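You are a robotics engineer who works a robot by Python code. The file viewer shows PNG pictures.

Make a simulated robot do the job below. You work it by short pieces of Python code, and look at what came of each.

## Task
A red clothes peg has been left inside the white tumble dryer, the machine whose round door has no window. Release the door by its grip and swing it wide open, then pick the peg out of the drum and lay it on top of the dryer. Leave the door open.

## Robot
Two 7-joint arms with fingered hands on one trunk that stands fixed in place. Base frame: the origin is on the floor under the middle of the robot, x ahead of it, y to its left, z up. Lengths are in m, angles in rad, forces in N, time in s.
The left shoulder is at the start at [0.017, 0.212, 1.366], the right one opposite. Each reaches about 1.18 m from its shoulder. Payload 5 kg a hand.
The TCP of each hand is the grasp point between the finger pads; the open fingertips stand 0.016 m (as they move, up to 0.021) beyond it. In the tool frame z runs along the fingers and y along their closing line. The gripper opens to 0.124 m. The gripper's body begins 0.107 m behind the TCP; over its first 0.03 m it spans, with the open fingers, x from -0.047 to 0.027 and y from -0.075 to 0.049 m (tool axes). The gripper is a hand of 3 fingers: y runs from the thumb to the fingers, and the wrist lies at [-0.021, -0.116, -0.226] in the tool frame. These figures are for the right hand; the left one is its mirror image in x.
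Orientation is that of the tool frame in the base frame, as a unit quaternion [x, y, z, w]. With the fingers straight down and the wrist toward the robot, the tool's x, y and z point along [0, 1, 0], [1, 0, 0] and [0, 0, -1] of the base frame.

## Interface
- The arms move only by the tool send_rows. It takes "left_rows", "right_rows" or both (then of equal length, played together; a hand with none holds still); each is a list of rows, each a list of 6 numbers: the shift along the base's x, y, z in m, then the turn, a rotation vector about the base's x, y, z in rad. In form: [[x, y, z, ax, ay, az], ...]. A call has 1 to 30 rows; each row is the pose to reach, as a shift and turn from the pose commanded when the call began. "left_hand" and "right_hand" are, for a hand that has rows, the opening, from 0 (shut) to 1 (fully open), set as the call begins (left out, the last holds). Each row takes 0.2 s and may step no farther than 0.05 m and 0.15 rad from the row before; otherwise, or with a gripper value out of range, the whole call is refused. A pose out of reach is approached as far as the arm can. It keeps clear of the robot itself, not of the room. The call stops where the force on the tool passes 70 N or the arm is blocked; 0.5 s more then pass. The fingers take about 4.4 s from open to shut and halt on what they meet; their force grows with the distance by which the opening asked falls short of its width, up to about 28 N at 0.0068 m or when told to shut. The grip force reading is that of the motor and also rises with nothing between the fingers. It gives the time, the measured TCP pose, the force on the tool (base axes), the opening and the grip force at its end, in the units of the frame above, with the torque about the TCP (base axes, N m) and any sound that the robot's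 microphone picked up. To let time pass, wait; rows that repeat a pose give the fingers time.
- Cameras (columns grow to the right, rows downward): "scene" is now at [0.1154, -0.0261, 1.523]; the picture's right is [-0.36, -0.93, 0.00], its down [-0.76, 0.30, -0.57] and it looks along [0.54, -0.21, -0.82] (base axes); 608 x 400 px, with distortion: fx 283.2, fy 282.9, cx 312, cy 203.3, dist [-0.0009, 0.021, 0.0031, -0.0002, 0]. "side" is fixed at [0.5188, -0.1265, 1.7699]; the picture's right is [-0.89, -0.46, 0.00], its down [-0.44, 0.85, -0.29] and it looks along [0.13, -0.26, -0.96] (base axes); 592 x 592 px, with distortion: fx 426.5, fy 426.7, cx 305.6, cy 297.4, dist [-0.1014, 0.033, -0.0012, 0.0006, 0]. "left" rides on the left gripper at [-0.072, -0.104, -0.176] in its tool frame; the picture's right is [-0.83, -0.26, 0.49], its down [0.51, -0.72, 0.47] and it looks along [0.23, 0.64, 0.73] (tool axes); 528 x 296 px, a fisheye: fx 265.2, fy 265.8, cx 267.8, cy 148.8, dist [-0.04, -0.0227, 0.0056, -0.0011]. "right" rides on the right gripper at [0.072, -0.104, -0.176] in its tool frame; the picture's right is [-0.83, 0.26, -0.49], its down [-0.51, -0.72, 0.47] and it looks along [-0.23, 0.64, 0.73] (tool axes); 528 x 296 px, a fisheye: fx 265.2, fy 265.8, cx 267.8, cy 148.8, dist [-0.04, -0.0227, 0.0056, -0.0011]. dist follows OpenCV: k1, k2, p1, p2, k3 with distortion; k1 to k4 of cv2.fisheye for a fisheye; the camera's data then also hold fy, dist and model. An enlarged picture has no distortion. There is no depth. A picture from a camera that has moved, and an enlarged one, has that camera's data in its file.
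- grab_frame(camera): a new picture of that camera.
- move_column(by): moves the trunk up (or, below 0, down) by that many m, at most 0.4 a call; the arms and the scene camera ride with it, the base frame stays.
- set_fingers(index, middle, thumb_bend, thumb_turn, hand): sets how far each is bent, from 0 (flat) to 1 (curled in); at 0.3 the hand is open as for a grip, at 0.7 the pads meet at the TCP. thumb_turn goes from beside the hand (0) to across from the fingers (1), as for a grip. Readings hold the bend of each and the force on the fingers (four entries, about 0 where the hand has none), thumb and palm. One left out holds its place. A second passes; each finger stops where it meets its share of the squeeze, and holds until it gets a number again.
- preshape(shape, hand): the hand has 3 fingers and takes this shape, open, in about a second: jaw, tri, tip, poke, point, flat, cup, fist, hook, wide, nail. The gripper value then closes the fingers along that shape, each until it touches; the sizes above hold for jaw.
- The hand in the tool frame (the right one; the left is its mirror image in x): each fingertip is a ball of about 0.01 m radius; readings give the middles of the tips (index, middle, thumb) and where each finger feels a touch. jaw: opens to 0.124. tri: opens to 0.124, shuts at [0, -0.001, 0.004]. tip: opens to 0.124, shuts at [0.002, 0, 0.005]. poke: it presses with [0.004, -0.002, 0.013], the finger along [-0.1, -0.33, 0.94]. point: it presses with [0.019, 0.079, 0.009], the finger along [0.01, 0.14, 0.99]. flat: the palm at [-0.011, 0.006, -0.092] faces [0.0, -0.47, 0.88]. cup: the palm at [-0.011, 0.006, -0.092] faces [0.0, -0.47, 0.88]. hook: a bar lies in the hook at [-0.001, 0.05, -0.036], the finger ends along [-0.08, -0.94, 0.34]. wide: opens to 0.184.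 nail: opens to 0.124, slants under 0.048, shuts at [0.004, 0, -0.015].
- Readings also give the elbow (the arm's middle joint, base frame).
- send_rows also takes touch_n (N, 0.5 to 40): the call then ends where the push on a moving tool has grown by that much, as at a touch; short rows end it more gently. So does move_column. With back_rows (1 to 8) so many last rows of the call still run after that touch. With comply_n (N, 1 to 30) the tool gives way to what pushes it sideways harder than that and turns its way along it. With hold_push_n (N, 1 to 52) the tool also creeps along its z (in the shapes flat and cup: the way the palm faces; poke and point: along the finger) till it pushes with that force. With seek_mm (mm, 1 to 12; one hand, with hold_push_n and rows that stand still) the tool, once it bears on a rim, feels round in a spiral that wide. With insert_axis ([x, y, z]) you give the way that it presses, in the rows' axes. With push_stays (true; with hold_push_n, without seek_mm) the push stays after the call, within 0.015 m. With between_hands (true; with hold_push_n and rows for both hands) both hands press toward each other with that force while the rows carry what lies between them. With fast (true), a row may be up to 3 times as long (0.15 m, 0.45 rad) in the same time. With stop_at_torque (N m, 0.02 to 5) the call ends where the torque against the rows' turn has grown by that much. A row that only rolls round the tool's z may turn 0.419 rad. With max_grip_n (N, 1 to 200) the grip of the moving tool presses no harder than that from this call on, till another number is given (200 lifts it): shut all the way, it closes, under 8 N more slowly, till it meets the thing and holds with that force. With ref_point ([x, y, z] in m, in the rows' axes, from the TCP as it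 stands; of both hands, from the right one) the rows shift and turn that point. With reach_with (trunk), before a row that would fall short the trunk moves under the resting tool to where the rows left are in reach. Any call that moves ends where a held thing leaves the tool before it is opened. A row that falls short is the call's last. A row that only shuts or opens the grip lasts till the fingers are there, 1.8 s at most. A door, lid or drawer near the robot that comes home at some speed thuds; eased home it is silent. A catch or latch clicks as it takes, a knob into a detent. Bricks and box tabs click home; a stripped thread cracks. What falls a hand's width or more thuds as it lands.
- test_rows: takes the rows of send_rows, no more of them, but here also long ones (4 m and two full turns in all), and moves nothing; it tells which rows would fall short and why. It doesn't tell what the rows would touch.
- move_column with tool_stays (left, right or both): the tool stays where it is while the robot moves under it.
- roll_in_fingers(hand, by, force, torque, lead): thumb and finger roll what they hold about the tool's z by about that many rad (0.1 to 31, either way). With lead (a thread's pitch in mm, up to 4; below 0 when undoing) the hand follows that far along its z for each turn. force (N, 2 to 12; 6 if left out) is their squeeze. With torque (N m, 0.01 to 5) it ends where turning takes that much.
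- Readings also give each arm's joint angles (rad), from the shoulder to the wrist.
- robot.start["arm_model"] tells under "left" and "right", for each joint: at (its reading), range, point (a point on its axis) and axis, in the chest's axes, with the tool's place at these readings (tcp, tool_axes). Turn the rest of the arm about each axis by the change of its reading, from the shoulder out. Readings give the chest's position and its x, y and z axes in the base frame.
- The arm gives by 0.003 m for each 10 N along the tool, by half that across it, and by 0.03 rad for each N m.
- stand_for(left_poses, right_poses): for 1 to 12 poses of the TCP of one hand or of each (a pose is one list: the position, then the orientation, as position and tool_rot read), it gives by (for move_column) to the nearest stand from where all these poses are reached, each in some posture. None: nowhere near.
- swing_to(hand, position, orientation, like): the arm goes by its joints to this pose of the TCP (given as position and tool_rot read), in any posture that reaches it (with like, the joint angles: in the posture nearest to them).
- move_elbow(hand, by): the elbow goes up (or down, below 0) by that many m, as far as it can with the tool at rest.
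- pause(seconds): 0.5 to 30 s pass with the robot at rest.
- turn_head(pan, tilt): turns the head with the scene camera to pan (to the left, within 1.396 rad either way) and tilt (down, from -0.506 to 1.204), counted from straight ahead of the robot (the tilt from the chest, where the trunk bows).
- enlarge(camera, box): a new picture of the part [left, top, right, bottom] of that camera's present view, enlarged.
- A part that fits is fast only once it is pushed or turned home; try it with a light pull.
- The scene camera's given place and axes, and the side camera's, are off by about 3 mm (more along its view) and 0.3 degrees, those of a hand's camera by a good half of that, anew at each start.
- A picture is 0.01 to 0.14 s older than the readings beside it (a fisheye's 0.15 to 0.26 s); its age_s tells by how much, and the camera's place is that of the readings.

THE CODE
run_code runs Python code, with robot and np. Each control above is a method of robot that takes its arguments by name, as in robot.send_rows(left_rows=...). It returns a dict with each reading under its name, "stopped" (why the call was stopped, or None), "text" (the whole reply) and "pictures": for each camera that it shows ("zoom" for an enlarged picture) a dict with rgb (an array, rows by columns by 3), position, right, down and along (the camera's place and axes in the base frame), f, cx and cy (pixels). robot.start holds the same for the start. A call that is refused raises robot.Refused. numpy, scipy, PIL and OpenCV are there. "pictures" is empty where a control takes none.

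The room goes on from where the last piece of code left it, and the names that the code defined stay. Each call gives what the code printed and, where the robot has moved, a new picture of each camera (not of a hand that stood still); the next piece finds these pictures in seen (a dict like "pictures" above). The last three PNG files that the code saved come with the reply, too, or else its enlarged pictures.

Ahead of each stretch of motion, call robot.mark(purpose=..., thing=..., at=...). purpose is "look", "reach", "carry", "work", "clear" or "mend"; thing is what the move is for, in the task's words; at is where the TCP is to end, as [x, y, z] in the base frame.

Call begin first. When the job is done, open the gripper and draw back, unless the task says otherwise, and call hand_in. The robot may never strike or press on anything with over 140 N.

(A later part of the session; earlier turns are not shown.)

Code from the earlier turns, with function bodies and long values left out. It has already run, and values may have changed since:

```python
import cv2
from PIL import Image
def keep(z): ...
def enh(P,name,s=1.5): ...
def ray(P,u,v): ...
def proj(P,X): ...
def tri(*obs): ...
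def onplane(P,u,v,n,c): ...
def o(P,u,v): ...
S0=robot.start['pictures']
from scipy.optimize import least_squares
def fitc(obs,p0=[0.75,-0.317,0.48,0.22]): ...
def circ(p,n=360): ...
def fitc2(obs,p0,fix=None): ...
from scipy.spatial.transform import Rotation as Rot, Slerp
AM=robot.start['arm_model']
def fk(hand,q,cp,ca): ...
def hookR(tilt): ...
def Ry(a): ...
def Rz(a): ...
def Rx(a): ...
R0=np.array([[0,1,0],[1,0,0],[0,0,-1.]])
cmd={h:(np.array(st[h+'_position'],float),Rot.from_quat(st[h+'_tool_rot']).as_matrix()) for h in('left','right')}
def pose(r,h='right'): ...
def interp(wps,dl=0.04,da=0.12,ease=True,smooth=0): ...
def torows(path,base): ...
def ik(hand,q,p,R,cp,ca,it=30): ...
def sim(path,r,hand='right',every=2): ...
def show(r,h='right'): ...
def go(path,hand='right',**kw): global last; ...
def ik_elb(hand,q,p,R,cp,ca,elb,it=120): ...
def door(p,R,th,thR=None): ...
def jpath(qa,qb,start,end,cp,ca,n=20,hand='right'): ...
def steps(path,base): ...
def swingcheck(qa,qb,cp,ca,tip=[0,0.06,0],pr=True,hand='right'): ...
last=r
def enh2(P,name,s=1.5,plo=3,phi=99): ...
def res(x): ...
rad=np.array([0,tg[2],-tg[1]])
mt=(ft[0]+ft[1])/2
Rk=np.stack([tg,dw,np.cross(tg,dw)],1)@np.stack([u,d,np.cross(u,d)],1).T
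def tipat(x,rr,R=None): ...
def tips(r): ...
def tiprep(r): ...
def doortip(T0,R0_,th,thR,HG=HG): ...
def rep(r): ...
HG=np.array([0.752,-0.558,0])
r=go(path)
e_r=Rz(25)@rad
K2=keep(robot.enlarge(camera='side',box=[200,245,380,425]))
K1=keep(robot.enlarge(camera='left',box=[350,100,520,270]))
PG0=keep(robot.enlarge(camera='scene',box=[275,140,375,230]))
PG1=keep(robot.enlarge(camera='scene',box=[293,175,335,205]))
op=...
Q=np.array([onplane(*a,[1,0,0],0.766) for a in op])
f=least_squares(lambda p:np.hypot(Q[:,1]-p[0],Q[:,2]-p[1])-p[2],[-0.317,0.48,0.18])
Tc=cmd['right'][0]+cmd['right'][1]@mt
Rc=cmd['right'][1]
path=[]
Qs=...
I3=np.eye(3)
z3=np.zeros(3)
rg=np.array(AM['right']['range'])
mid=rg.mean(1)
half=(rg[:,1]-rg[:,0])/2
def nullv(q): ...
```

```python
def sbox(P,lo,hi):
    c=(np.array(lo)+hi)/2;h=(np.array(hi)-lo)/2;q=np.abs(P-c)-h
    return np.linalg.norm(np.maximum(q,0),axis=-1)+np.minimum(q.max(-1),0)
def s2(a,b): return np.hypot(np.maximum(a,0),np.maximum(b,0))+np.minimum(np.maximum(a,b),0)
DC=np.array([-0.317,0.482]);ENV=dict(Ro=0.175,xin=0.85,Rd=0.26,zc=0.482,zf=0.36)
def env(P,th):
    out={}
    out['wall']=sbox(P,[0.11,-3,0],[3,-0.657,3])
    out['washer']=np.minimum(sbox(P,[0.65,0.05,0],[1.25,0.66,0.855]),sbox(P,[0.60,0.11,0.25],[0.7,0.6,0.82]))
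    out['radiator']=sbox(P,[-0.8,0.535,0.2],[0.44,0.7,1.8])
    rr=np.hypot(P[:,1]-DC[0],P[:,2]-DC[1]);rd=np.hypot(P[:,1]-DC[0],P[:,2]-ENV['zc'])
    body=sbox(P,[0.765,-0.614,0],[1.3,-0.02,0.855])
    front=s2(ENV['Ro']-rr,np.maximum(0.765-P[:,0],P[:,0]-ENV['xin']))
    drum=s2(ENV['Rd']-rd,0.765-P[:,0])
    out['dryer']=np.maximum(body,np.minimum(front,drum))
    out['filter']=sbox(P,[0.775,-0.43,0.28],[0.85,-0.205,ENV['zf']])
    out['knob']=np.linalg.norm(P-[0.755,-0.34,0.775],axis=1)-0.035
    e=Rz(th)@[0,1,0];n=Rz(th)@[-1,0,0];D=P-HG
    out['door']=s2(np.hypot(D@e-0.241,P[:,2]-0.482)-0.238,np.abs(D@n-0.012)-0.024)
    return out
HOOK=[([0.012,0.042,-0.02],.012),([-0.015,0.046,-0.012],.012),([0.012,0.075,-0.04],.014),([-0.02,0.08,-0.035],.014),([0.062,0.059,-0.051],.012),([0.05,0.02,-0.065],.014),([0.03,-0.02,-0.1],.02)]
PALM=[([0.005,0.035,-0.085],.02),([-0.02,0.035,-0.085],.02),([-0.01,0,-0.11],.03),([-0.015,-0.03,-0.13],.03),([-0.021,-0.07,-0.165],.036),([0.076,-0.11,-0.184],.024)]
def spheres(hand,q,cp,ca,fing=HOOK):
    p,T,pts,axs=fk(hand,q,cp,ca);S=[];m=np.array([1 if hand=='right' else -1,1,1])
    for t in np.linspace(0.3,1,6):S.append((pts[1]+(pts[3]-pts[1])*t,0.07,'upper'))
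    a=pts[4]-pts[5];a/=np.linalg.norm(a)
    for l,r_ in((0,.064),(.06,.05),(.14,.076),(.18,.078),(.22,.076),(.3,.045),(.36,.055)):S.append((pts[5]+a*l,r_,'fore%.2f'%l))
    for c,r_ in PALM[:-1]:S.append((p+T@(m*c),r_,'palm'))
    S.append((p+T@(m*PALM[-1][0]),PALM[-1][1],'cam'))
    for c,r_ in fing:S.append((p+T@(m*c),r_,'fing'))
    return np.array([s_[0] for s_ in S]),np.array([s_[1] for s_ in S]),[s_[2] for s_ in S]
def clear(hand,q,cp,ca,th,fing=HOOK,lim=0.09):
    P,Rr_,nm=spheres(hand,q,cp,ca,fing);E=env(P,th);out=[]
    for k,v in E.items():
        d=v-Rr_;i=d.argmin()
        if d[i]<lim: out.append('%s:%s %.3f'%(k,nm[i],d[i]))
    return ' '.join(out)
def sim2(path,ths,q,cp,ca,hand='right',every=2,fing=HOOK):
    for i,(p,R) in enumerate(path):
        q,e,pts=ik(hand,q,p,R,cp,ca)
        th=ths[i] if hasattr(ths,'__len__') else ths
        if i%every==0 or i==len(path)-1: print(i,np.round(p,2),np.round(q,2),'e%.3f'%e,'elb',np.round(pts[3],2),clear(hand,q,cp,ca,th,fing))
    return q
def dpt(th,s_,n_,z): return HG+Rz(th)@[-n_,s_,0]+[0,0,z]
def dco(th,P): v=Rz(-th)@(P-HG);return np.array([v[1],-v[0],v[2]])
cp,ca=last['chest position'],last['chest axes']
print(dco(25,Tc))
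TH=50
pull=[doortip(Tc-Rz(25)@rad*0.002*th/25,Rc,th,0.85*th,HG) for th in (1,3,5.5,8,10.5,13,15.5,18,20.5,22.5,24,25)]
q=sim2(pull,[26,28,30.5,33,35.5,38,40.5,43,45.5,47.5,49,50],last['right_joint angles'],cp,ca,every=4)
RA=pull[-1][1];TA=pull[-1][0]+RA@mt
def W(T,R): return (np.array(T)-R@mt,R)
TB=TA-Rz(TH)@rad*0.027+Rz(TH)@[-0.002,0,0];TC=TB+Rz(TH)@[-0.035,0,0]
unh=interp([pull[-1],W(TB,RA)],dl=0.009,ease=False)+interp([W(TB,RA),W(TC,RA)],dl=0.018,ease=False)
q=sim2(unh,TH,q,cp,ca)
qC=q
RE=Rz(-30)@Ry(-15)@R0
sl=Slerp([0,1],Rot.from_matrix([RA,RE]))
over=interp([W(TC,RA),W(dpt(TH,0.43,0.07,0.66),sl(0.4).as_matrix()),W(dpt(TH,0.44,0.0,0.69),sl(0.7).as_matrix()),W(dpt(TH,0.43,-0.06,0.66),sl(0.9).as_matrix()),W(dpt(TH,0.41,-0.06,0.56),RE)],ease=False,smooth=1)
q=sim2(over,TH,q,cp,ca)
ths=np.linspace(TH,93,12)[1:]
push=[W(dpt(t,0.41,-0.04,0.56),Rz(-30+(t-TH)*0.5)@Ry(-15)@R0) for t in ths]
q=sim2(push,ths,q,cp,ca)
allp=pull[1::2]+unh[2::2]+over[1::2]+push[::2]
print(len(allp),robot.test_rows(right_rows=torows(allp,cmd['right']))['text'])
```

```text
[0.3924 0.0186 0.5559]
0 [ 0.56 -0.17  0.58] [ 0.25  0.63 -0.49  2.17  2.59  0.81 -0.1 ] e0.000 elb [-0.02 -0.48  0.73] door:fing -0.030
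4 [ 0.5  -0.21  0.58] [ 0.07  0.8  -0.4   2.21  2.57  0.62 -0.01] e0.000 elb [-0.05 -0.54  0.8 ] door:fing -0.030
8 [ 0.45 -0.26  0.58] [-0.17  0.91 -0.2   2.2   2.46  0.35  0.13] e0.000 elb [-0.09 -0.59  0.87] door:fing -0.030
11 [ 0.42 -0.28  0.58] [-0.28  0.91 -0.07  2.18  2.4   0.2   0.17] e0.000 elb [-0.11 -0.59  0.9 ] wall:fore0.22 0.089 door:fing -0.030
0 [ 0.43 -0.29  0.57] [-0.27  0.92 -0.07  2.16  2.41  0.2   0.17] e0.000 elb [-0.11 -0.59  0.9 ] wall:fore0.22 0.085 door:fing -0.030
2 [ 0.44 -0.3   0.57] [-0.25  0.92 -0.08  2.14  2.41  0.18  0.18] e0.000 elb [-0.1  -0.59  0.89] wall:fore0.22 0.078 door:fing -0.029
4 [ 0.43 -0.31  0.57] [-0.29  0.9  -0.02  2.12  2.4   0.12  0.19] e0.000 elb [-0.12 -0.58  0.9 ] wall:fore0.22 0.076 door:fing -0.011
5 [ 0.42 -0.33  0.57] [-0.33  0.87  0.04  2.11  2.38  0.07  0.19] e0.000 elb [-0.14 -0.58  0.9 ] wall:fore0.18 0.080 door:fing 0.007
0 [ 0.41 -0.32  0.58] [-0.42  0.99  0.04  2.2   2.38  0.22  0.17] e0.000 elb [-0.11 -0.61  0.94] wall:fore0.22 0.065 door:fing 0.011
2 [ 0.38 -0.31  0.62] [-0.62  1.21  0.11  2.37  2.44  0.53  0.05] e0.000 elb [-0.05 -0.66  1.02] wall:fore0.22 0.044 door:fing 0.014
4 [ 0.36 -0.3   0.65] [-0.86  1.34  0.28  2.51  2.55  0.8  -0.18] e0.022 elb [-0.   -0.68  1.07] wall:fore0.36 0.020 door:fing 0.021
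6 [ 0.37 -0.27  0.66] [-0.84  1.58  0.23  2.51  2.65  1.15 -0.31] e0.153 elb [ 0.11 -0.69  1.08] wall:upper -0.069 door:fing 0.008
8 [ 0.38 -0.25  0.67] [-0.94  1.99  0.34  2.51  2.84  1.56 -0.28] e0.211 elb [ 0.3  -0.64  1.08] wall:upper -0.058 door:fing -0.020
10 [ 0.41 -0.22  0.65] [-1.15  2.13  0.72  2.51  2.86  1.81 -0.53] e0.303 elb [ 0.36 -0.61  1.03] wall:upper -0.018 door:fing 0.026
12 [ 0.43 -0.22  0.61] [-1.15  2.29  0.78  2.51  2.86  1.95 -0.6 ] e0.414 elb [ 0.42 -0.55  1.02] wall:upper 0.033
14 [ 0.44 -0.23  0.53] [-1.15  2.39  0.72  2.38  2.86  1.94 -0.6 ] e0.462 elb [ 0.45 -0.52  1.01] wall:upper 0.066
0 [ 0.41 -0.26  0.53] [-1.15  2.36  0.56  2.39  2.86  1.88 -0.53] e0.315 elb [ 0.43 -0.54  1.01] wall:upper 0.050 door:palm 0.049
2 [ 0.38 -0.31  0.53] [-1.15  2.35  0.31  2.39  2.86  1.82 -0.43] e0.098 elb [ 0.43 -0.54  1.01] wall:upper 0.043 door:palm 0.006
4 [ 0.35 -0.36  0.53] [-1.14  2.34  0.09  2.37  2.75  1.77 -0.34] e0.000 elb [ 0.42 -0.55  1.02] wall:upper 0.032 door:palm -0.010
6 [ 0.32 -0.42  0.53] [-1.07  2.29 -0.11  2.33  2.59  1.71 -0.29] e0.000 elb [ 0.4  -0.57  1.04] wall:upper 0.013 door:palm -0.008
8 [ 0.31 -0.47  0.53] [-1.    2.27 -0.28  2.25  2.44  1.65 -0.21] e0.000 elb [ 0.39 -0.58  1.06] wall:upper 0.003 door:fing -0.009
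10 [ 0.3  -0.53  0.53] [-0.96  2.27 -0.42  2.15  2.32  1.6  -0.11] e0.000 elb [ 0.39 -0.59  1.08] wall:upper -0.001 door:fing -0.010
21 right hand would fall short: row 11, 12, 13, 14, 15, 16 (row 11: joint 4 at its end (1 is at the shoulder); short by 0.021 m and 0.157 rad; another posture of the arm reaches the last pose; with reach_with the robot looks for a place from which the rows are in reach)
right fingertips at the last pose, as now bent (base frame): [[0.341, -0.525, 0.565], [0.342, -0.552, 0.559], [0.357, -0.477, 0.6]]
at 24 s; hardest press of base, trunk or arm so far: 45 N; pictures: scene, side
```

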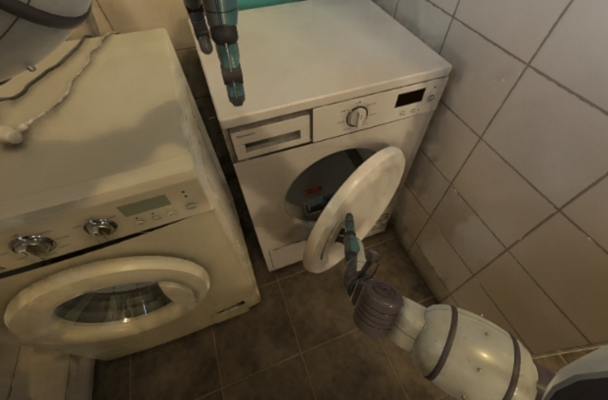

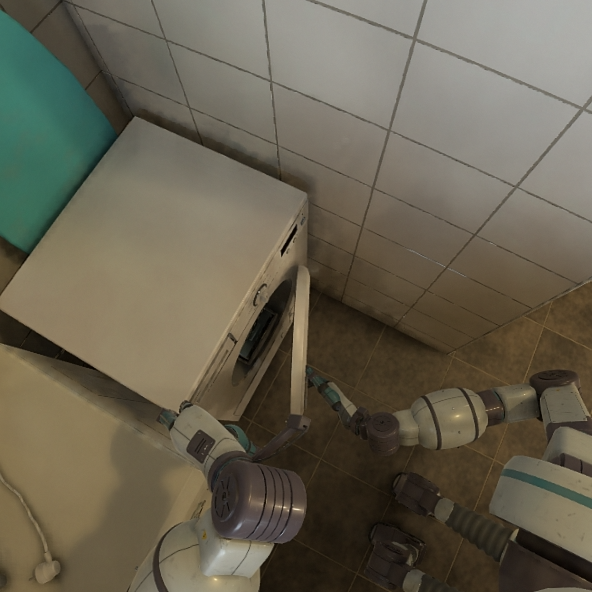

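```python
def plan(TH,a0,a1,zp,sp,pr=True,k=0.8):
    d_=TH-25;n=int(d_/2.5)
    w=np.r_[0.4,0.8,np.ones(n-2),0.8,0.4];tt=np.cumsum(w)/w.sum()*d_
    pull=[doortip(Tc-Rz(25)@rad*0.002*th/d_,Rc,th,k*th,HG) for th in tt]
    q=sim2(pull,25+tt,last['right_joint angles'],cp,ca,every=40)
    RA=pull[-1][1];TA=pull[-1][0]+RA@mt
    TB=TA-Rz(TH)@rad*0.026+Rz(TH)@[-0.002,0,0];TC=TB+Rz(TH)@[-0.035,0,0]
    unh=interp([pull[-1],W(TB,RA)],dl=0.009,ease=False)+interp([W(TB,RA),W(TC,RA)],dl=0.018,ease=False)
    q=sim2(unh,TH,q,cp,ca,every=40)
    RE=Rz(a0)@Rk
    sl=Slerp([0,1],Rot.from_matrix([RA,RE]))
    over=interp([W(TC,RA),W(dpt(TH,0.42,0.08,0.56),sl(0.25).as_matrix()),W(dpt(TH,0.50,0.055,0.57),sl(0.5).as_matrix()),W(dpt(TH,0.51,-0.02,0.56),sl(0.75).as_matrix()),W(dpt(TH,0.505,-0.085,0.54),sl(0.95).as_matrix()),W(dpt(TH,sp,-0.085,zp),RE)],dl=0.035,ease=False,smooth=1)
    q=sim2(over,TH,q,cp,ca,every=1)
    ths=np.linspace(TH,93,12)[1:]
    push=[W(dpt(t,sp,-0.06,zp),Rz(a0+(t-TH)/(93-TH)*(a1-a0))@Rk) for t in ths]
    q=sim2(push,ths,q,cp,ca)
    allp=pull[1::2]+unh[2::2]+over[::1]+push[::2]
    print(len(allp),robot.test_rows(right_rows=torows(allp,cmd['right']))['text'])
    return pull,unh,over,push
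PA=plan(45,5,25,0.52,0.43)
PB=plan(35,0,25,0.52,0.43)
```

```text
0 [ 0.56 -0.17  0.58] [ 0.25  0.62 -0.49  2.16  2.59  0.81 -0.1 ] e0.000 elb [-0.02 -0.48  0.73] door:fing -0.030
9 [ 0.45 -0.26  0.58] [-0.15  0.9  -0.22  2.21  2.46  0.39  0.12] e0.000 elb [-0.09 -0.58  0.87] door:fing -0.030
0 [ 0.45 -0.26  0.57] [-0.14  0.9  -0.21  2.19  2.47  0.37  0.12] e0.000 elb [-0.09 -0.58  0.87] door:fing -0.030
4 [ 0.44 -0.3   0.57] [-0.24  0.88 -0.09  2.15  2.42  0.26  0.17] e0.000 elb [-0.11 -0.58  0.88] door:fing 0.007
0 [ 0.41 -0.28  0.58] [-0.31  0.79 -0.08  2.22  2.37  0.34  0.16] e0.000 elb [-0.15 -0.55  0.88] door:fing 0.019
1 [ 0.39 -0.26  0.58] [-0.35  0.7  -0.1   2.28  2.32  0.41  0.13] e0.000 elb [-0.19 -0.52  0.87] door:fing 0.023
2 [ 0.37 -0.24  0.59] [-0.36  0.62 -0.16  2.31  2.27  0.48  0.1 ] e0.000 elb [-0.21 -0.48  0.86] door:fing 0.017
3 [ 0.37 -0.21  0.59] [-0.34  0.53 -0.23  2.33  2.22  0.55  0.06] e0.000 elb [-0.23 -0.45  0.84] door:fing 0.018
4 [ 0.38 -0.18  0.59] [-0.29  0.46 -0.3   2.33  2.2   0.62  0.01] e0.000 elb [-0.22 -0.41  0.81] door:fing 0.012
5 [ 0.4  -0.16  0.58] [-0.21  0.37 -0.36  2.31  2.19  0.7  -0.04] e0.000 elb [-0.21 -0.37  0.78] door:fing 0.002
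6 [ 0.42 -0.13  0.58] [-0.14  0.29 -0.4   2.26  2.17  0.76 -0.08] e0.000 elb [-0.2  -0.33  0.75] door:fing 0.003
7 [ 0.45 -0.12  0.57] [-0.08  0.21 -0.43  2.21  2.15  0.8  -0.09] e0.000 elb [-0.18 -0.3   0.73] door:fing 0.005
8 [ 0.47 -0.11  0.56] [-0.02  0.17 -0.42  2.17  2.15  0.82 -0.1 ] e0.000 elb [-0.16 -0.28  0.71] door:fing 0.012
9 [ 0.49 -0.13  0.55] [ 0.03  0.18 -0.4   2.14  2.2   0.82 -0.11] e0.000 elb [-0.14 -0.28  0.7 ] door:palm 0.009
10 [ 0.52 -0.15  0.54] [ 0.07  0.2  -0.36  2.11  2.25  0.82 -0.11] e0.000 elb [-0.12 -0.3   0.69] door:palm -0.004
0 [ 0.47 -0.19  0.54] [-0.05  0.29 -0.31  2.16  2.26  0.74 -0.05] e0.000 elb [-0.16 -0.34  0.72] door:palm -0.025
2 [ 0.42 -0.24  0.54] [-0.19  0.4  -0.22  2.2   2.26  0.62  0.04] e0.000 elb [-0.2  -0.39  0.78] door:palm -0.021
4 [ 0.38 -0.29  0.54] [-0.33  0.47 -0.08  2.2   2.22  0.46  0.17] e0.000 elb [-0.23 -0.43  0.83] door:palm -0.016
6 [ 0.35 -0.35  0.54] [-0.44  0.49  0.09  2.16  2.15  0.25  0.3 ] e0.000 elb [-0.26 -0.44  0.87] door:fing -0.016
8 [ 0.33 -0.41  0.54] [-0.49  0.43  0.29  2.08  2.09 -0.02  0.37] e0.000 elb [-0.27 -0.42  0.88] door:fing -0.017
10 [ 0.31 -0.48  0.54] [-0.46  0.4   0.45  1.97  2.12 -0.28  0.35] e0.000 elb [-0.27 -0.41  0.87] wall:fore0.00 0.069 door:fing -0.018
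24 every row is in reach
right fingertips at the last pose, as now bent (base frame): [[0.323, -0.525, 0.534], [0.317, -0.514, 0.509], [0.331, -0.573, 0.571]]
0 [ 0.56 -0.17  0.58] [ 0.25  0.62 -0.49  2.16  2.59  0.81 -0.1 ] e0.000 elb [-0.02 -0.48  0.73] door:fing -0.030
5 [ 0.5  -0.21  0.58] [ 0.08  0.78 -0.4   2.21  2.57  0.64 -0.01] e0.000 elb [-0.05 -0.54  0.79] door:fing -0.030
0 [ 0.51 -0.22  0.57] [ 0.09  0.79 -0.4   2.19  2.57  0.62 -0.01] e0.000 elb [-0.05 -0.54  0.79] door:fing -0.029
4 [ 0.49 -0.25  0.57] [-0.02  0.82 -0.31  2.18  2.52  0.54  0.07] e0.000 elb [-0.08 -0.55  0.82] door:fing 0.007
0 [ 0.46 -0.23  0.58] [-0.07  0.73 -0.31  2.24  2.45  0.63  0.05] e0.000 elb [-0.11 -0.52  0.81] door:fing 0.019
1 [ 0.44 -0.21  0.58] [-0.1   0.64 -0.35  2.28  2.38  0.7   0.03] e0.000 elb [-0.14 -0.49  0.79] door:fing 0.023
2 [ 0.43 -0.18  0.59] [-0.1   0.55 -0.4   2.3   2.31  0.77  0.  ] e0.000 elb [-0.15 -0.45  0.77] door:fing 0.017
3 [ 0.43 -0.15  0.59] [-0.08  0.46 -0.45  2.3   2.25  0.83 -0.03] e0.000 elb [-0.16 -0.41  0.75] door:fing 0.018
4 [ 0.44 -0.12  0.59] [-0.03  0.37 -0.5   2.27  2.21  0.89 -0.06] e0.000 elb [-0.15 -0.37  0.73] door:fing 0.010
5 [ 0.47 -0.1   0.58] [ 0.03  0.28 -0.52  2.22  2.18  0.94 -0.09] e0.000 elb [-0.13 -0.33  0.7 ] door:fing -0.000
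6 [ 0.5  -0.08  0.58] [ 0.1   0.2  -0.54  2.16  2.16  0.97 -0.1 ] e0.000 elb [-0.11 -0.29  0.68] door:fing 0.000
7 [ 0.52 -0.07  0.57] [ 0.15  0.13 -0.54  2.1   2.13  1.   -0.09] e0.000 elb [-0.09 -0.26  0.67] door:fing 0.005
8 [ 0.55 -0.07  0.56] [ 0.2   0.1  -0.52  2.04  2.13  1.01 -0.08] e0.000 elb [-0.07 -0.24  0.66] door:fing 0.015
9 [ 0.57 -0.09  0.55] [ 0.24  0.11 -0.49  2.01  2.18  1.   -0.08] e0.000 elb [-0.05 -0.25  0.65] door:palm 0.004
10 [ 0.59 -0.12  0.54] [ 0.26  0.14 -0.45  1.99  2.22  0.98 -0.08] e0.000 elb [-0.04 -0.26  0.65] door:palm -0.007
0 [ 0.53 -0.15  0.54] [ 0.13  0.24 -0.42  2.08  2.23  0.92 -0.04] e0.000 elb [-0.09 -0.31  0.68] door:palm -0.030
2 [ 0.46 -0.2   0.54] [-0.04  0.39 -0.36  2.17  2.24  0.81  0.05] e0.000 elb [-0.15 -0.38  0.73] door:palm -0.024
4 [ 0.41 -0.26  0.54] [-0.22  0.52 -0.24  2.2   2.2   0.65  0.2 ] e0.000 elb [-0.19 -0.44  0.8 ] door:palm -0.019
6 [ 0.36 -0.33  0.54] [-0.4   0.6  -0.06  2.18  2.08  0.45  0.41] e0.000 elb [-0.22 -0.48  0.87] door:fing -0.015
8 [ 0.33 -0.4   0.54] [-0.5   0.49  0.22  2.1   1.81  0.09  0.68] e0.000 elb [-0.26 -0.44  0.89] door:fing -0.017
10 [ 0.31 -0.48  0.54] [-0.4   0.28  0.53  1.97  1.86 -0.41  0.53] e0.000 elb [-0.27 -0.36  0.84] wall:fore0.00 0.069 door:fing -0.018
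22 every row is in reach
right fingertips at the last pose, as now bent (base frame): [[0.323, -0.525, 0.534], [0.317, -0.514, 0.509], [0.331, -0.573, 0.571]]
at 24 s; hardest press of base, trunk or arm so far: 45 N; pictures: scene, side
```

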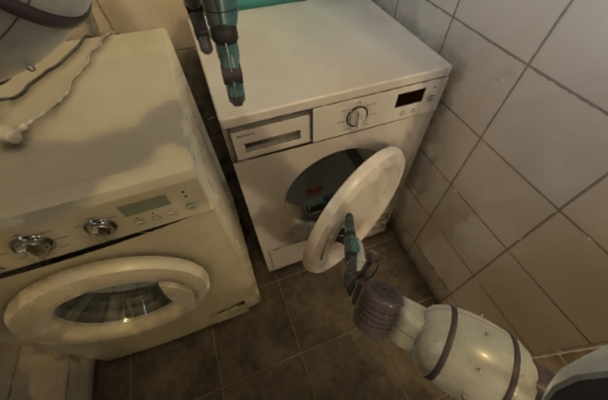

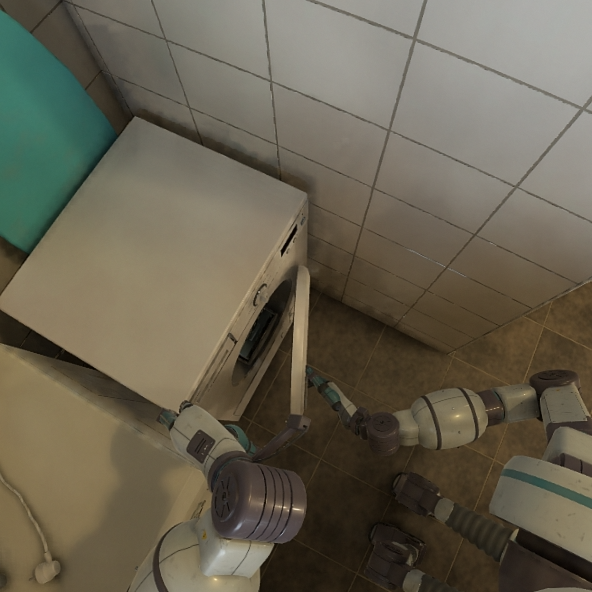

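```python
import io,contextlib
with contextlib.redirect_stdout(io.StringIO()): pull,unh,over,push=plan(48,5,25,0.52,0.43)
robot.mark(purpose='work',thing='dryer door, by its grip',at=list(map(float,pull[-1][0])))
r=go(pull);print(r['stopped'],r['right_force'],r['right_finger forces'],r['right_elbow'])
if r['stopped'] is None:
    robot.mark(purpose='clear',thing='grip of the dryer door',at=list(map(float,unh[-1][0])))
    r=go(unh);rep(r)
K2=keep(robot.enlarge(camera='side',box=[210,240,410,440]));enh(K2,'g2.png')
PG2=keep(robot.enlarge(camera='scene',box=[270,130,430,310]));enh(PG2,'g1.png')
```

```text
None [1.1, 0.8, -5.9] [28.9, 43.4, 0.0, 0.0, 0.0, 0.0] [-0.095, -0.5942, 0.893]
right_position: [0.4292, -0.3143, 0.5675]
right_tool_rot: [0.768, 0.116, 0.455, -0.435]
right_force: [0.3, -0.1, 0.4]
right_wrist_torque: [-0.02, 0.0, -0.04]
right_width: 0.0399
right_finger_force: 0.1
right_shape: hook
right_bend: [0.59, 0.52, 0.77, 0.14]
right_finger forces: [0.1, 0.1, 0.1, 0.0, 0.1, 0.0]
right_fingertips: [[0.0109, 0.0423, -0.0201], [-0.0152, 0.0474, -0.0125], [0.0615, 0.0582, -0.0513]]
right_joint angles: [-0.3, 0.88, -0.017, 2.14, 2.428, 0.175, 0.164]
right_elbow: [-0.126, -0.5822, 0.8931]
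right joints allow a turn about the tool's z of: [0.698, -1.047]
trunk travel left (down, up): [-0.299, 0.264]
chest position: [0.0768, 0.0005, 1.121]
chest axes: [[0.819, 0.0, -0.5738], [0.0, 1.0, -0.0001], [0.5738, 0.0001, 0.819]]
head pan, tilt: [-0.368, 0.958]
hardest press of base, trunk or arm so far: 45 N
stops so far: 1
  i [ 0.4476 -0.3574  0.5566] rad -0.1658 tan 0.0823
  m [ 0.4404 -0.3488  0.5312] rad -0.1688 tan 0.0558
  t [ 0.4663 -0.402   0.5946] rad -0.1900 tan 0.1357
at 29 s; hardest press of base, trunk or arm so far: 45 N; pictures: scene, right, side, g2.png, g1.png
```

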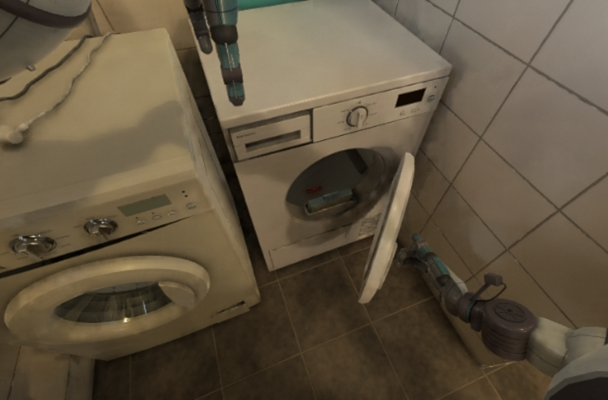

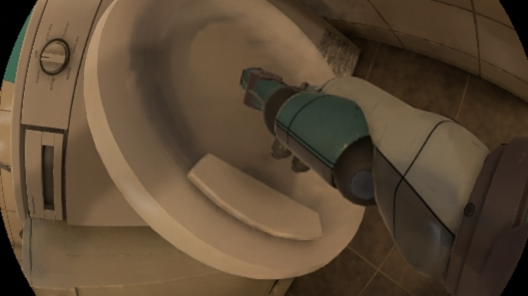

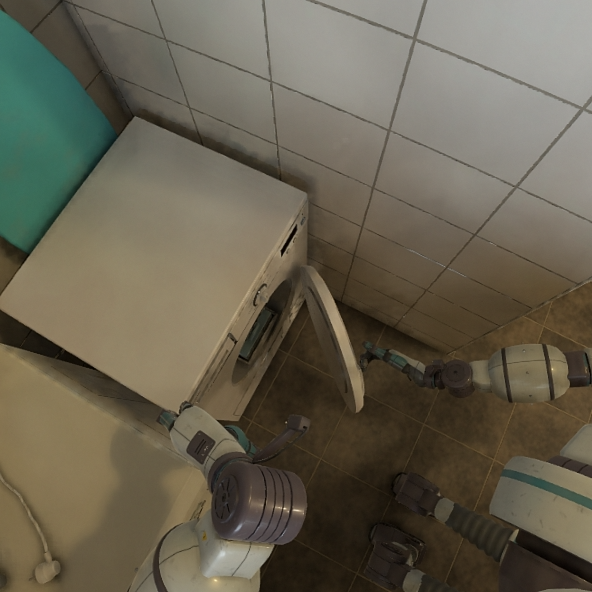

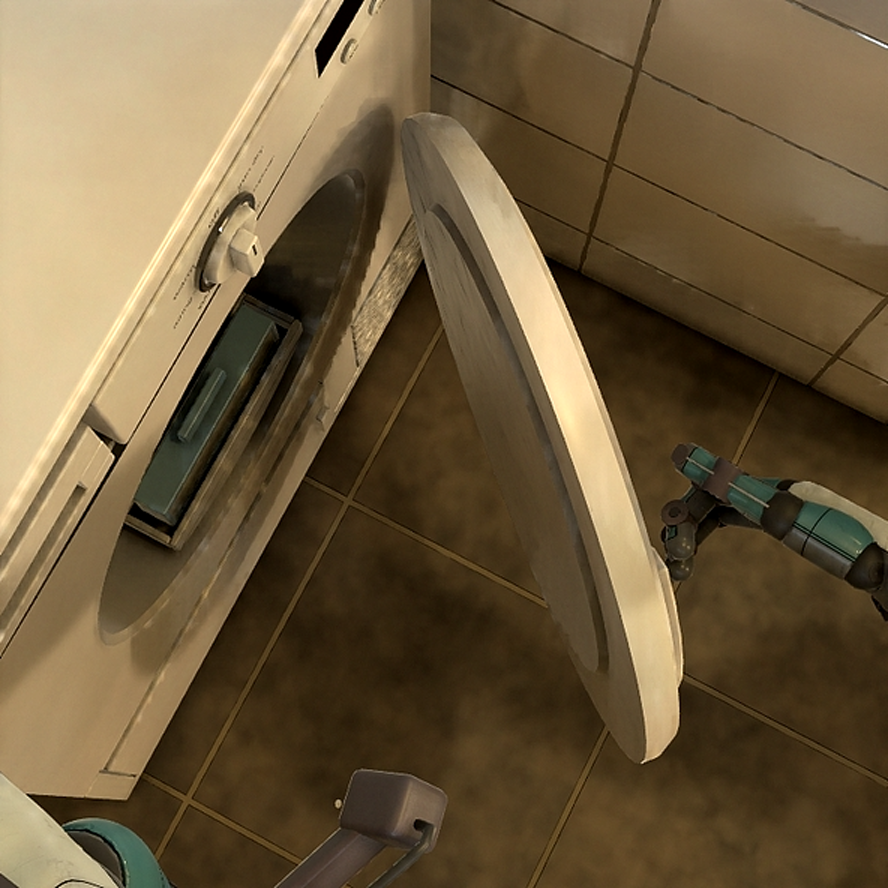

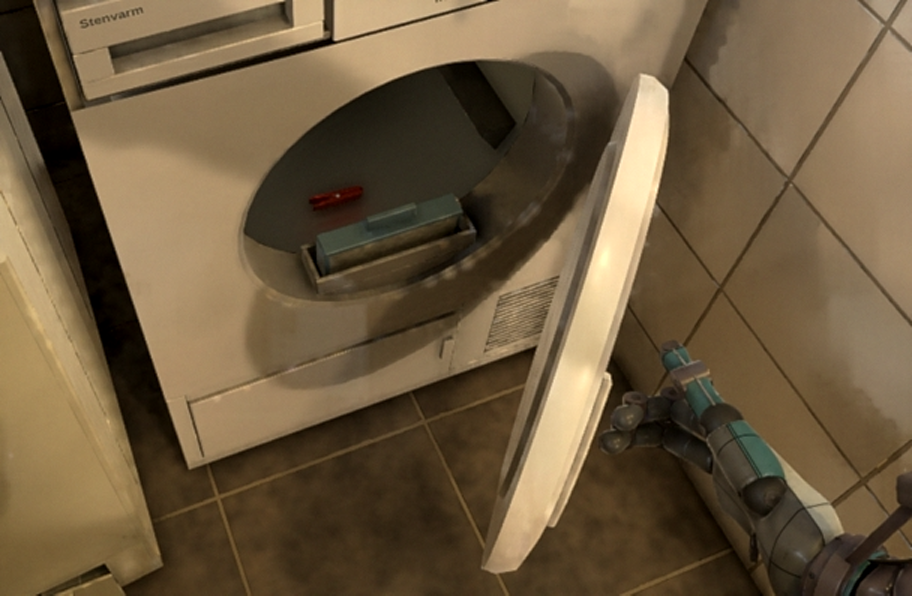

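```python
def doorcirc(th,n_,R_=0.237):
    t=np.linspace(0,2*np.pi,200);return np.array([dpt(th,0.241+R_*np.cos(a),n_,0.482+R_*np.sin(a)) for a in t])
def overlay(P,curves,name,s=1.5):
    enh(P,name,s);im=np.array(Image.open(name))
    for c,col in curves:
        for u,v in (proj(P,c)+.5)*s-.5:
            if abs(u)<5000 and abs(v)<5000: cv2.circle(im,(int(round(u)),int(round(v))),1,col,-1)
    Image.fromarray(im).save(name)
cv_=[(doorcirc(48,-0.009),(255,0,0)),(circ([0.765,-0.317,0.482,0.18],150),(0,255,0)),(circ([0.84,-0.317,0.482,0.175],150),(0,255,255))]
overlay(K2,cv_,'g2.png');overlay(PG2,cv_,'g1.png')
print('filter FL',tri(o(K2,171,524),o(PG2,325,256)));print('filter FR',tri(o(K2,275,323),o(PG2,462,212)))
print('handle L',tri(o(K2,180,437),o(PG2,368,220)));print('handle R',tri(o(K2,219,369),o(PG2,415,205)))
cp,ca=last['chest position'],last['chest axes']
TH=48;a0,a1,sp,zp=12,25,0.435,0.51
RA=cmd['right'][1];TC=cmd['right'][0]+RA@mt;RE=Rz(a0)@Rk
sl=Slerp([0,1],Rot.from_matrix([RA,RE]))
over=interp([W(TC,RA),W(dpt(TH,0.43,0.08,0.55),sl(0.25).as_matrix()),W(dpt(TH,0.51,0.06,0.55),sl(0.5).as_matrix()),W(dpt(TH,0.535,-0.02,0.54),sl(0.75).as_matrix()),W(dpt(TH,0.52,-0.105,0.525),sl(0.95).as_matrix()),W(dpt(TH,0.45,-0.115,zp),RE),W(dpt(TH,sp,-0.10,zp),RE)],dl=0.03,ease=True,smooth=1)
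q=sim2(over,TH,last['right_joint angles'],cp,ca,every=1)
ths=np.array([49.5,52,55.5,59.5,63.5,67.5,71.5,75.5,79,82,84.5,86])
def pushpose(t): 
    f=(t-TH)/(93-TH)
    return W(dpt(t,sp,-0.075-0.02*max(0,1-2*f),zp),Rz(a0+f*(a1-a0))@Rk)
push=[pushpose(t) for t in ths]
q=sim2(push,ths,q,cp,ca)
fin=[pushpose(t) for t in np.linspace(86.7,93,10)]
q=sim2(fin,np.linspace(86.7,93,10),q,cp,ca,every=20)
print(len(over+push),steps(over+push,cmd['right']),robot.test_rows(right_rows=torows(over+push+fin[-1:],cmd['right']))['text'])
```

```text
filter FL (array([ 0.7821, -0.2278,  0.3933]), [0.0015, 0.0015])
filter FR (array([ 0.7905, -0.4003,  0.3808]), [0.0012, 0.0012])
handle L (array([ 0.807 , -0.2879,  0.3993]), [0.0025, 0.0025])
handle R (array([ 0.8068, -0.3461,  0.3997]), [0.0018, 0.0018])
0 [ 0.41 -0.31  0.57] [-0.34  0.82  0.    2.16  2.39  0.18  0.15] e0.000 elb [-0.15 -0.56  0.89] door:fing 0.013
1 [ 0.39 -0.3   0.57] [-0.39  0.74  0.01  2.2   2.36  0.21  0.13] e0.000 elb [-0.18 -0.53  0.89] door:fing 0.022
2 [ 0.36 -0.28  0.57] [-0.42  0.65 -0.01  2.24  2.31  0.24  0.11] e0.000 elb [-0.21 -0.5   0.88] door:fing 0.025
3 [ 0.35 -0.26  0.57] [-0.44  0.57 -0.04  2.26  2.26  0.27  0.08] e0.000 elb [-0.24 -0.47  0.88] door:fing 0.020
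4 [ 0.34 -0.23  0.57] [-0.44  0.49 -0.09  2.28  2.21  0.31  0.05] e0.000 elb [-0.26 -0.43  0.87] door:fing 0.023
5 [ 0.34 -0.2   0.57] [-0.42  0.43 -0.15  2.29  2.18  0.37  0.02] e0.000 elb [-0.26 -0.41  0.85] door:fing 0.024
6 [ 0.35 -0.18  0.57] [-0.37  0.38 -0.22  2.28  2.17  0.44 -0.02] e0.000 elb [-0.26 -0.38  0.83] door:fing 0.014
7 [ 0.36 -0.15  0.56] [-0.31  0.32 -0.28  2.27  2.16  0.5  -0.06] e0.000 elb [-0.25 -0.35  0.81] door:fing 0.018
8 [ 0.38 -0.13  0.56] [-0.25  0.27 -0.33  2.24  2.16  0.55 -0.1 ] e0.000 elb [-0.24 -0.33  0.78] door:fing 0.019
9 [ 0.41 -0.11  0.55] [-0.19  0.22 -0.36  2.21  2.16  0.6  -0.13] e0.000 elb [-0.22 -0.3   0.76] door:fing 0.021
10 [ 0.43 -0.1   0.55] [-0.13  0.18 -0.38  2.18  2.16  0.64 -0.16] e0.000 elb [-0.2  -0.28  0.74] door:fing 0.032
11 [ 0.45 -0.1   0.54] [-0.07  0.17 -0.37  2.15  2.2   0.66 -0.18] e0.000 elb [-0.18 -0.28  0.72] door:fing 0.040
12 [ 0.48 -0.12  0.54] [-0.02  0.18 -0.36  2.13  2.25  0.67 -0.19] e0.000 elb [-0.16 -0.29  0.71] door:palm 0.028
13 [ 0.49 -0.14  0.53] [ 0.01  0.21 -0.34  2.11  2.3   0.68 -0.2 ] e0.000 elb [-0.15 -0.3   0.7 ] door:palm 0.018
14 [ 0.5  -0.15  0.53] [ 0.02  0.23 -0.32  2.11  2.33  0.67 -0.19] e0.000 elb [-0.14 -0.31  0.7 ] door:palm 0.009
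0 [ 0.49 -0.16  0.53] [-0.02  0.26 -0.3   2.13  2.33  0.65 -0.18] e0.000 elb [-0.15 -0.32  0.71] door:palm 0.003
2 [ 0.45 -0.2   0.53] [-0.13  0.32 -0.24  2.16  2.32  0.56 -0.12] e0.000 elb [-0.19 -0.35  0.75] door:palm 0.000
4 [ 0.4  -0.25  0.53] [-0.27  0.39 -0.12  2.18  2.3   0.42 -0.02] e0.000 elb [-0.23 -0.39  0.8 ] door:palm -0.003
6 [ 0.36 -0.31  0.53] [-0.38  0.42  0.03  2.16  2.28  0.25  0.07] e0.000 elb [-0.25 -0.41  0.84] door:palm -0.004
8 [ 0.34 -0.36  0.53] [-0.45  0.41  0.17  2.11  2.27  0.08  0.13] e0.000 elb [-0.27 -0.41  0.87] door:fing -0.001
10 [ 0.32 -0.4   0.53] [-0.48  0.41  0.27  2.06  2.28 -0.04  0.15] e0.000 elb [-0.28 -0.41  0.88] door:fing -0.002
11 [ 0.32 -0.41  0.53] [-0.48  0.41  0.29  2.05  2.28 -0.08  0.15] e0.000 elb [-0.28 -0.41  0.88] door:fing -0.002
0 [ 0.32 -0.42  0.53] [-0.48  0.41  0.3   2.04  2.29 -0.09  0.15] e0.000 elb [-0.28 -0.41  0.88] door:fing -0.002
9 [ 0.31 -0.47  0.53] [-0.48  0.43  0.39  1.97  2.32 -0.22  0.16] e0.000 elb [-0.27 -0.42  0.88] wall:fore0.00 0.085 door:fing -0.003
27 (np.float64(0.03499583669740323), 0.054259831131541) every row is in reach
right fingertips at the last pose, as now bent (base frame): [[0.317, -0.51, 0.523], [0.312, -0.499, 0.498], [0.325, -0.558, 0.561]]
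at 29 s; hardest press of base, trunk or arm so far: 45 N; pictures: scene, side, g2.png, g1.png
```

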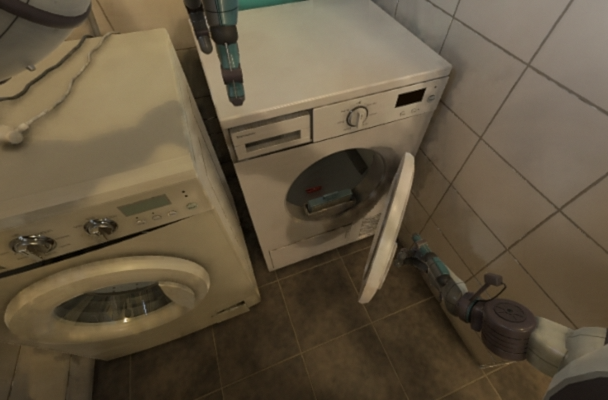

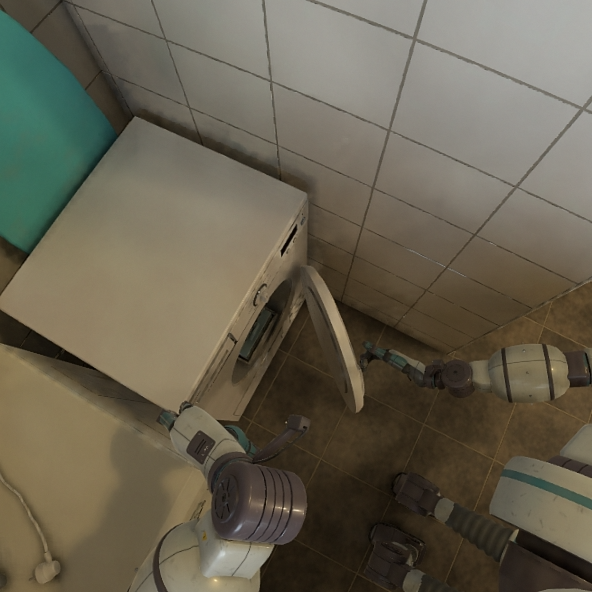

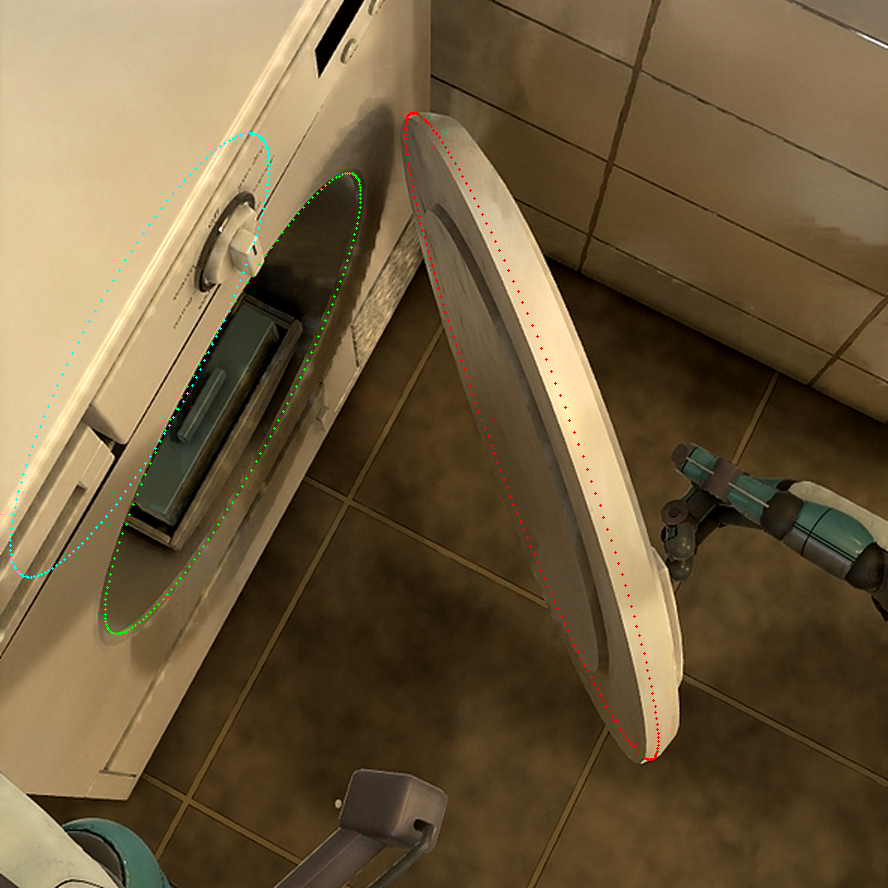

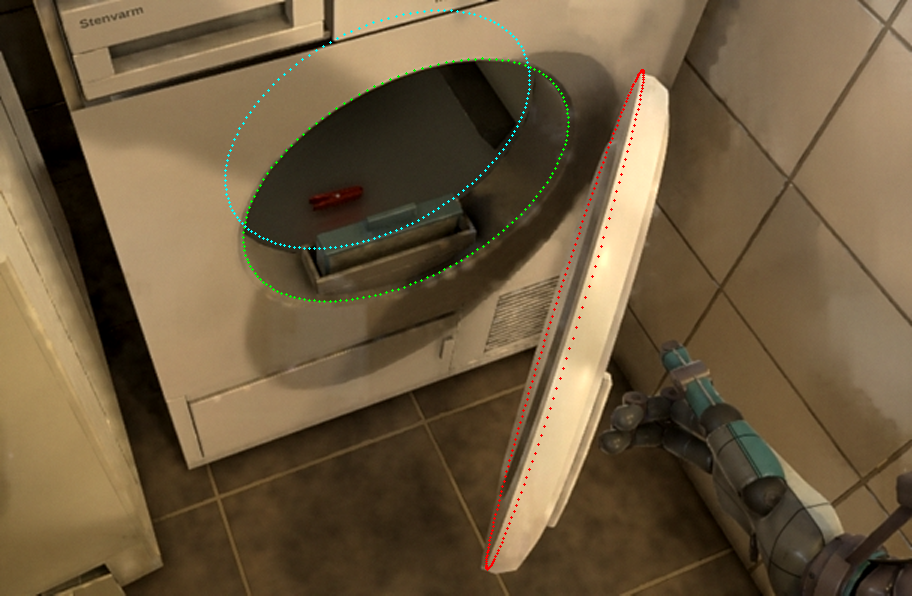

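```python
ENV.update(Ro=0.175,xin=0.84,zf=0.402)
robot.mark(purpose='reach',thing='inner side of the dryer door',at=list(map(float,over[-1][0])))
r=go(over);print(r['stopped'],r['right_force'],r['right_joint angles'],r['right_elbow'])
PR3=r['pictures'].get('right')
if r['stopped'] is None:
    Z5=keep(robot.enlarge(camera='right',box=[120,60,380,296]))
    t=robot.test_rows(right_rows=torows(push,cmd['right']))['text'];print(t)
    if t.startswith('every') and r['right_elbow'][1]>-0.42:
        robot.mark(purpose='work',thing='dryer door',at=list(map(float,fin[-1][0])))
        r=go(push);rep(r)
    enh(Z5,'g1.png')
K2=keep(robot.enlarge(camera='side',box=[270,220,490,440]));overlay(K2,[(doorcirc(86,-0.009),(255,0,0))],'g2.png')
```

```text
None [-0.3, -0.5, -0.5] [0.04, 0.295, -0.367, 2.114, 2.32, 0.728, -0.129] [-0.1283, -0.3374, 0.7037]
every row is in reach
right fingertips at the last pose, as now bent (base frame): [[0.326, -0.457, 0.523], [0.322, -0.446, 0.498], [0.333, -0.506, 0.561]]
right_position: [0.318, -0.4097, 0.5349]
right_tool_rot: [0.776, 0.008, 0.511, -0.369]
right_force: [0.5, 1.0, -0.6]
right_wrist_torque: [-0.01, 0.05, 0.04]
right_width: 0.0399
right_finger_force: 0.0
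right_shape: hook
right_bend: [0.59, 0.52, 0.77, 0.14]
right_finger forces: [0.0, 0.1, 0.1, 0.0, 0.7, 0.1]
right_fingertips: [[0.0109, 0.0423, -0.0201], [-0.0152, 0.0474, -0.0125], [0.0615, 0.0582, -0.0513]]
right_touch: [-, -, [0.0665, 0.0661, -0.0567]]
right_joint angles: [-0.485, 0.405, 0.295, 2.063, 2.115, -0.073, 0.326]
right_elbow: [-0.2757, -0.4117, 0.8811]
right joints allow a turn about the tool's z of: [3.142, -0.524]
trunk travel left (down, up): [-0.299, 0.264]
chest position: [0.0768, 0.0005, 1.1214]
chest axes: [[0.8191, -0.0001, -0.5736], [0.0, 1.0, -0.0001], [0.5736, 0.0001, 0.8191]]
head pan, tilt: [-0.368, 0.958]
hardest press of base, trunk or arm so far: 45 N
stops so far: 1
  i [ 0.3239 -0.4561  0.5238] rad -0.2690 tan 0.0947
  m [ 0.3194 -0.4459  0.4985] rad -0.2706 tan 0.0675
  t [ 0.3296 -0.5043  0.5617] rad -0.2965 tan 0.1495
at 35 s; hardest press of base, trunk or arm so far: 45 N; pictures: scene, right, side, g1.png, g2.png
```

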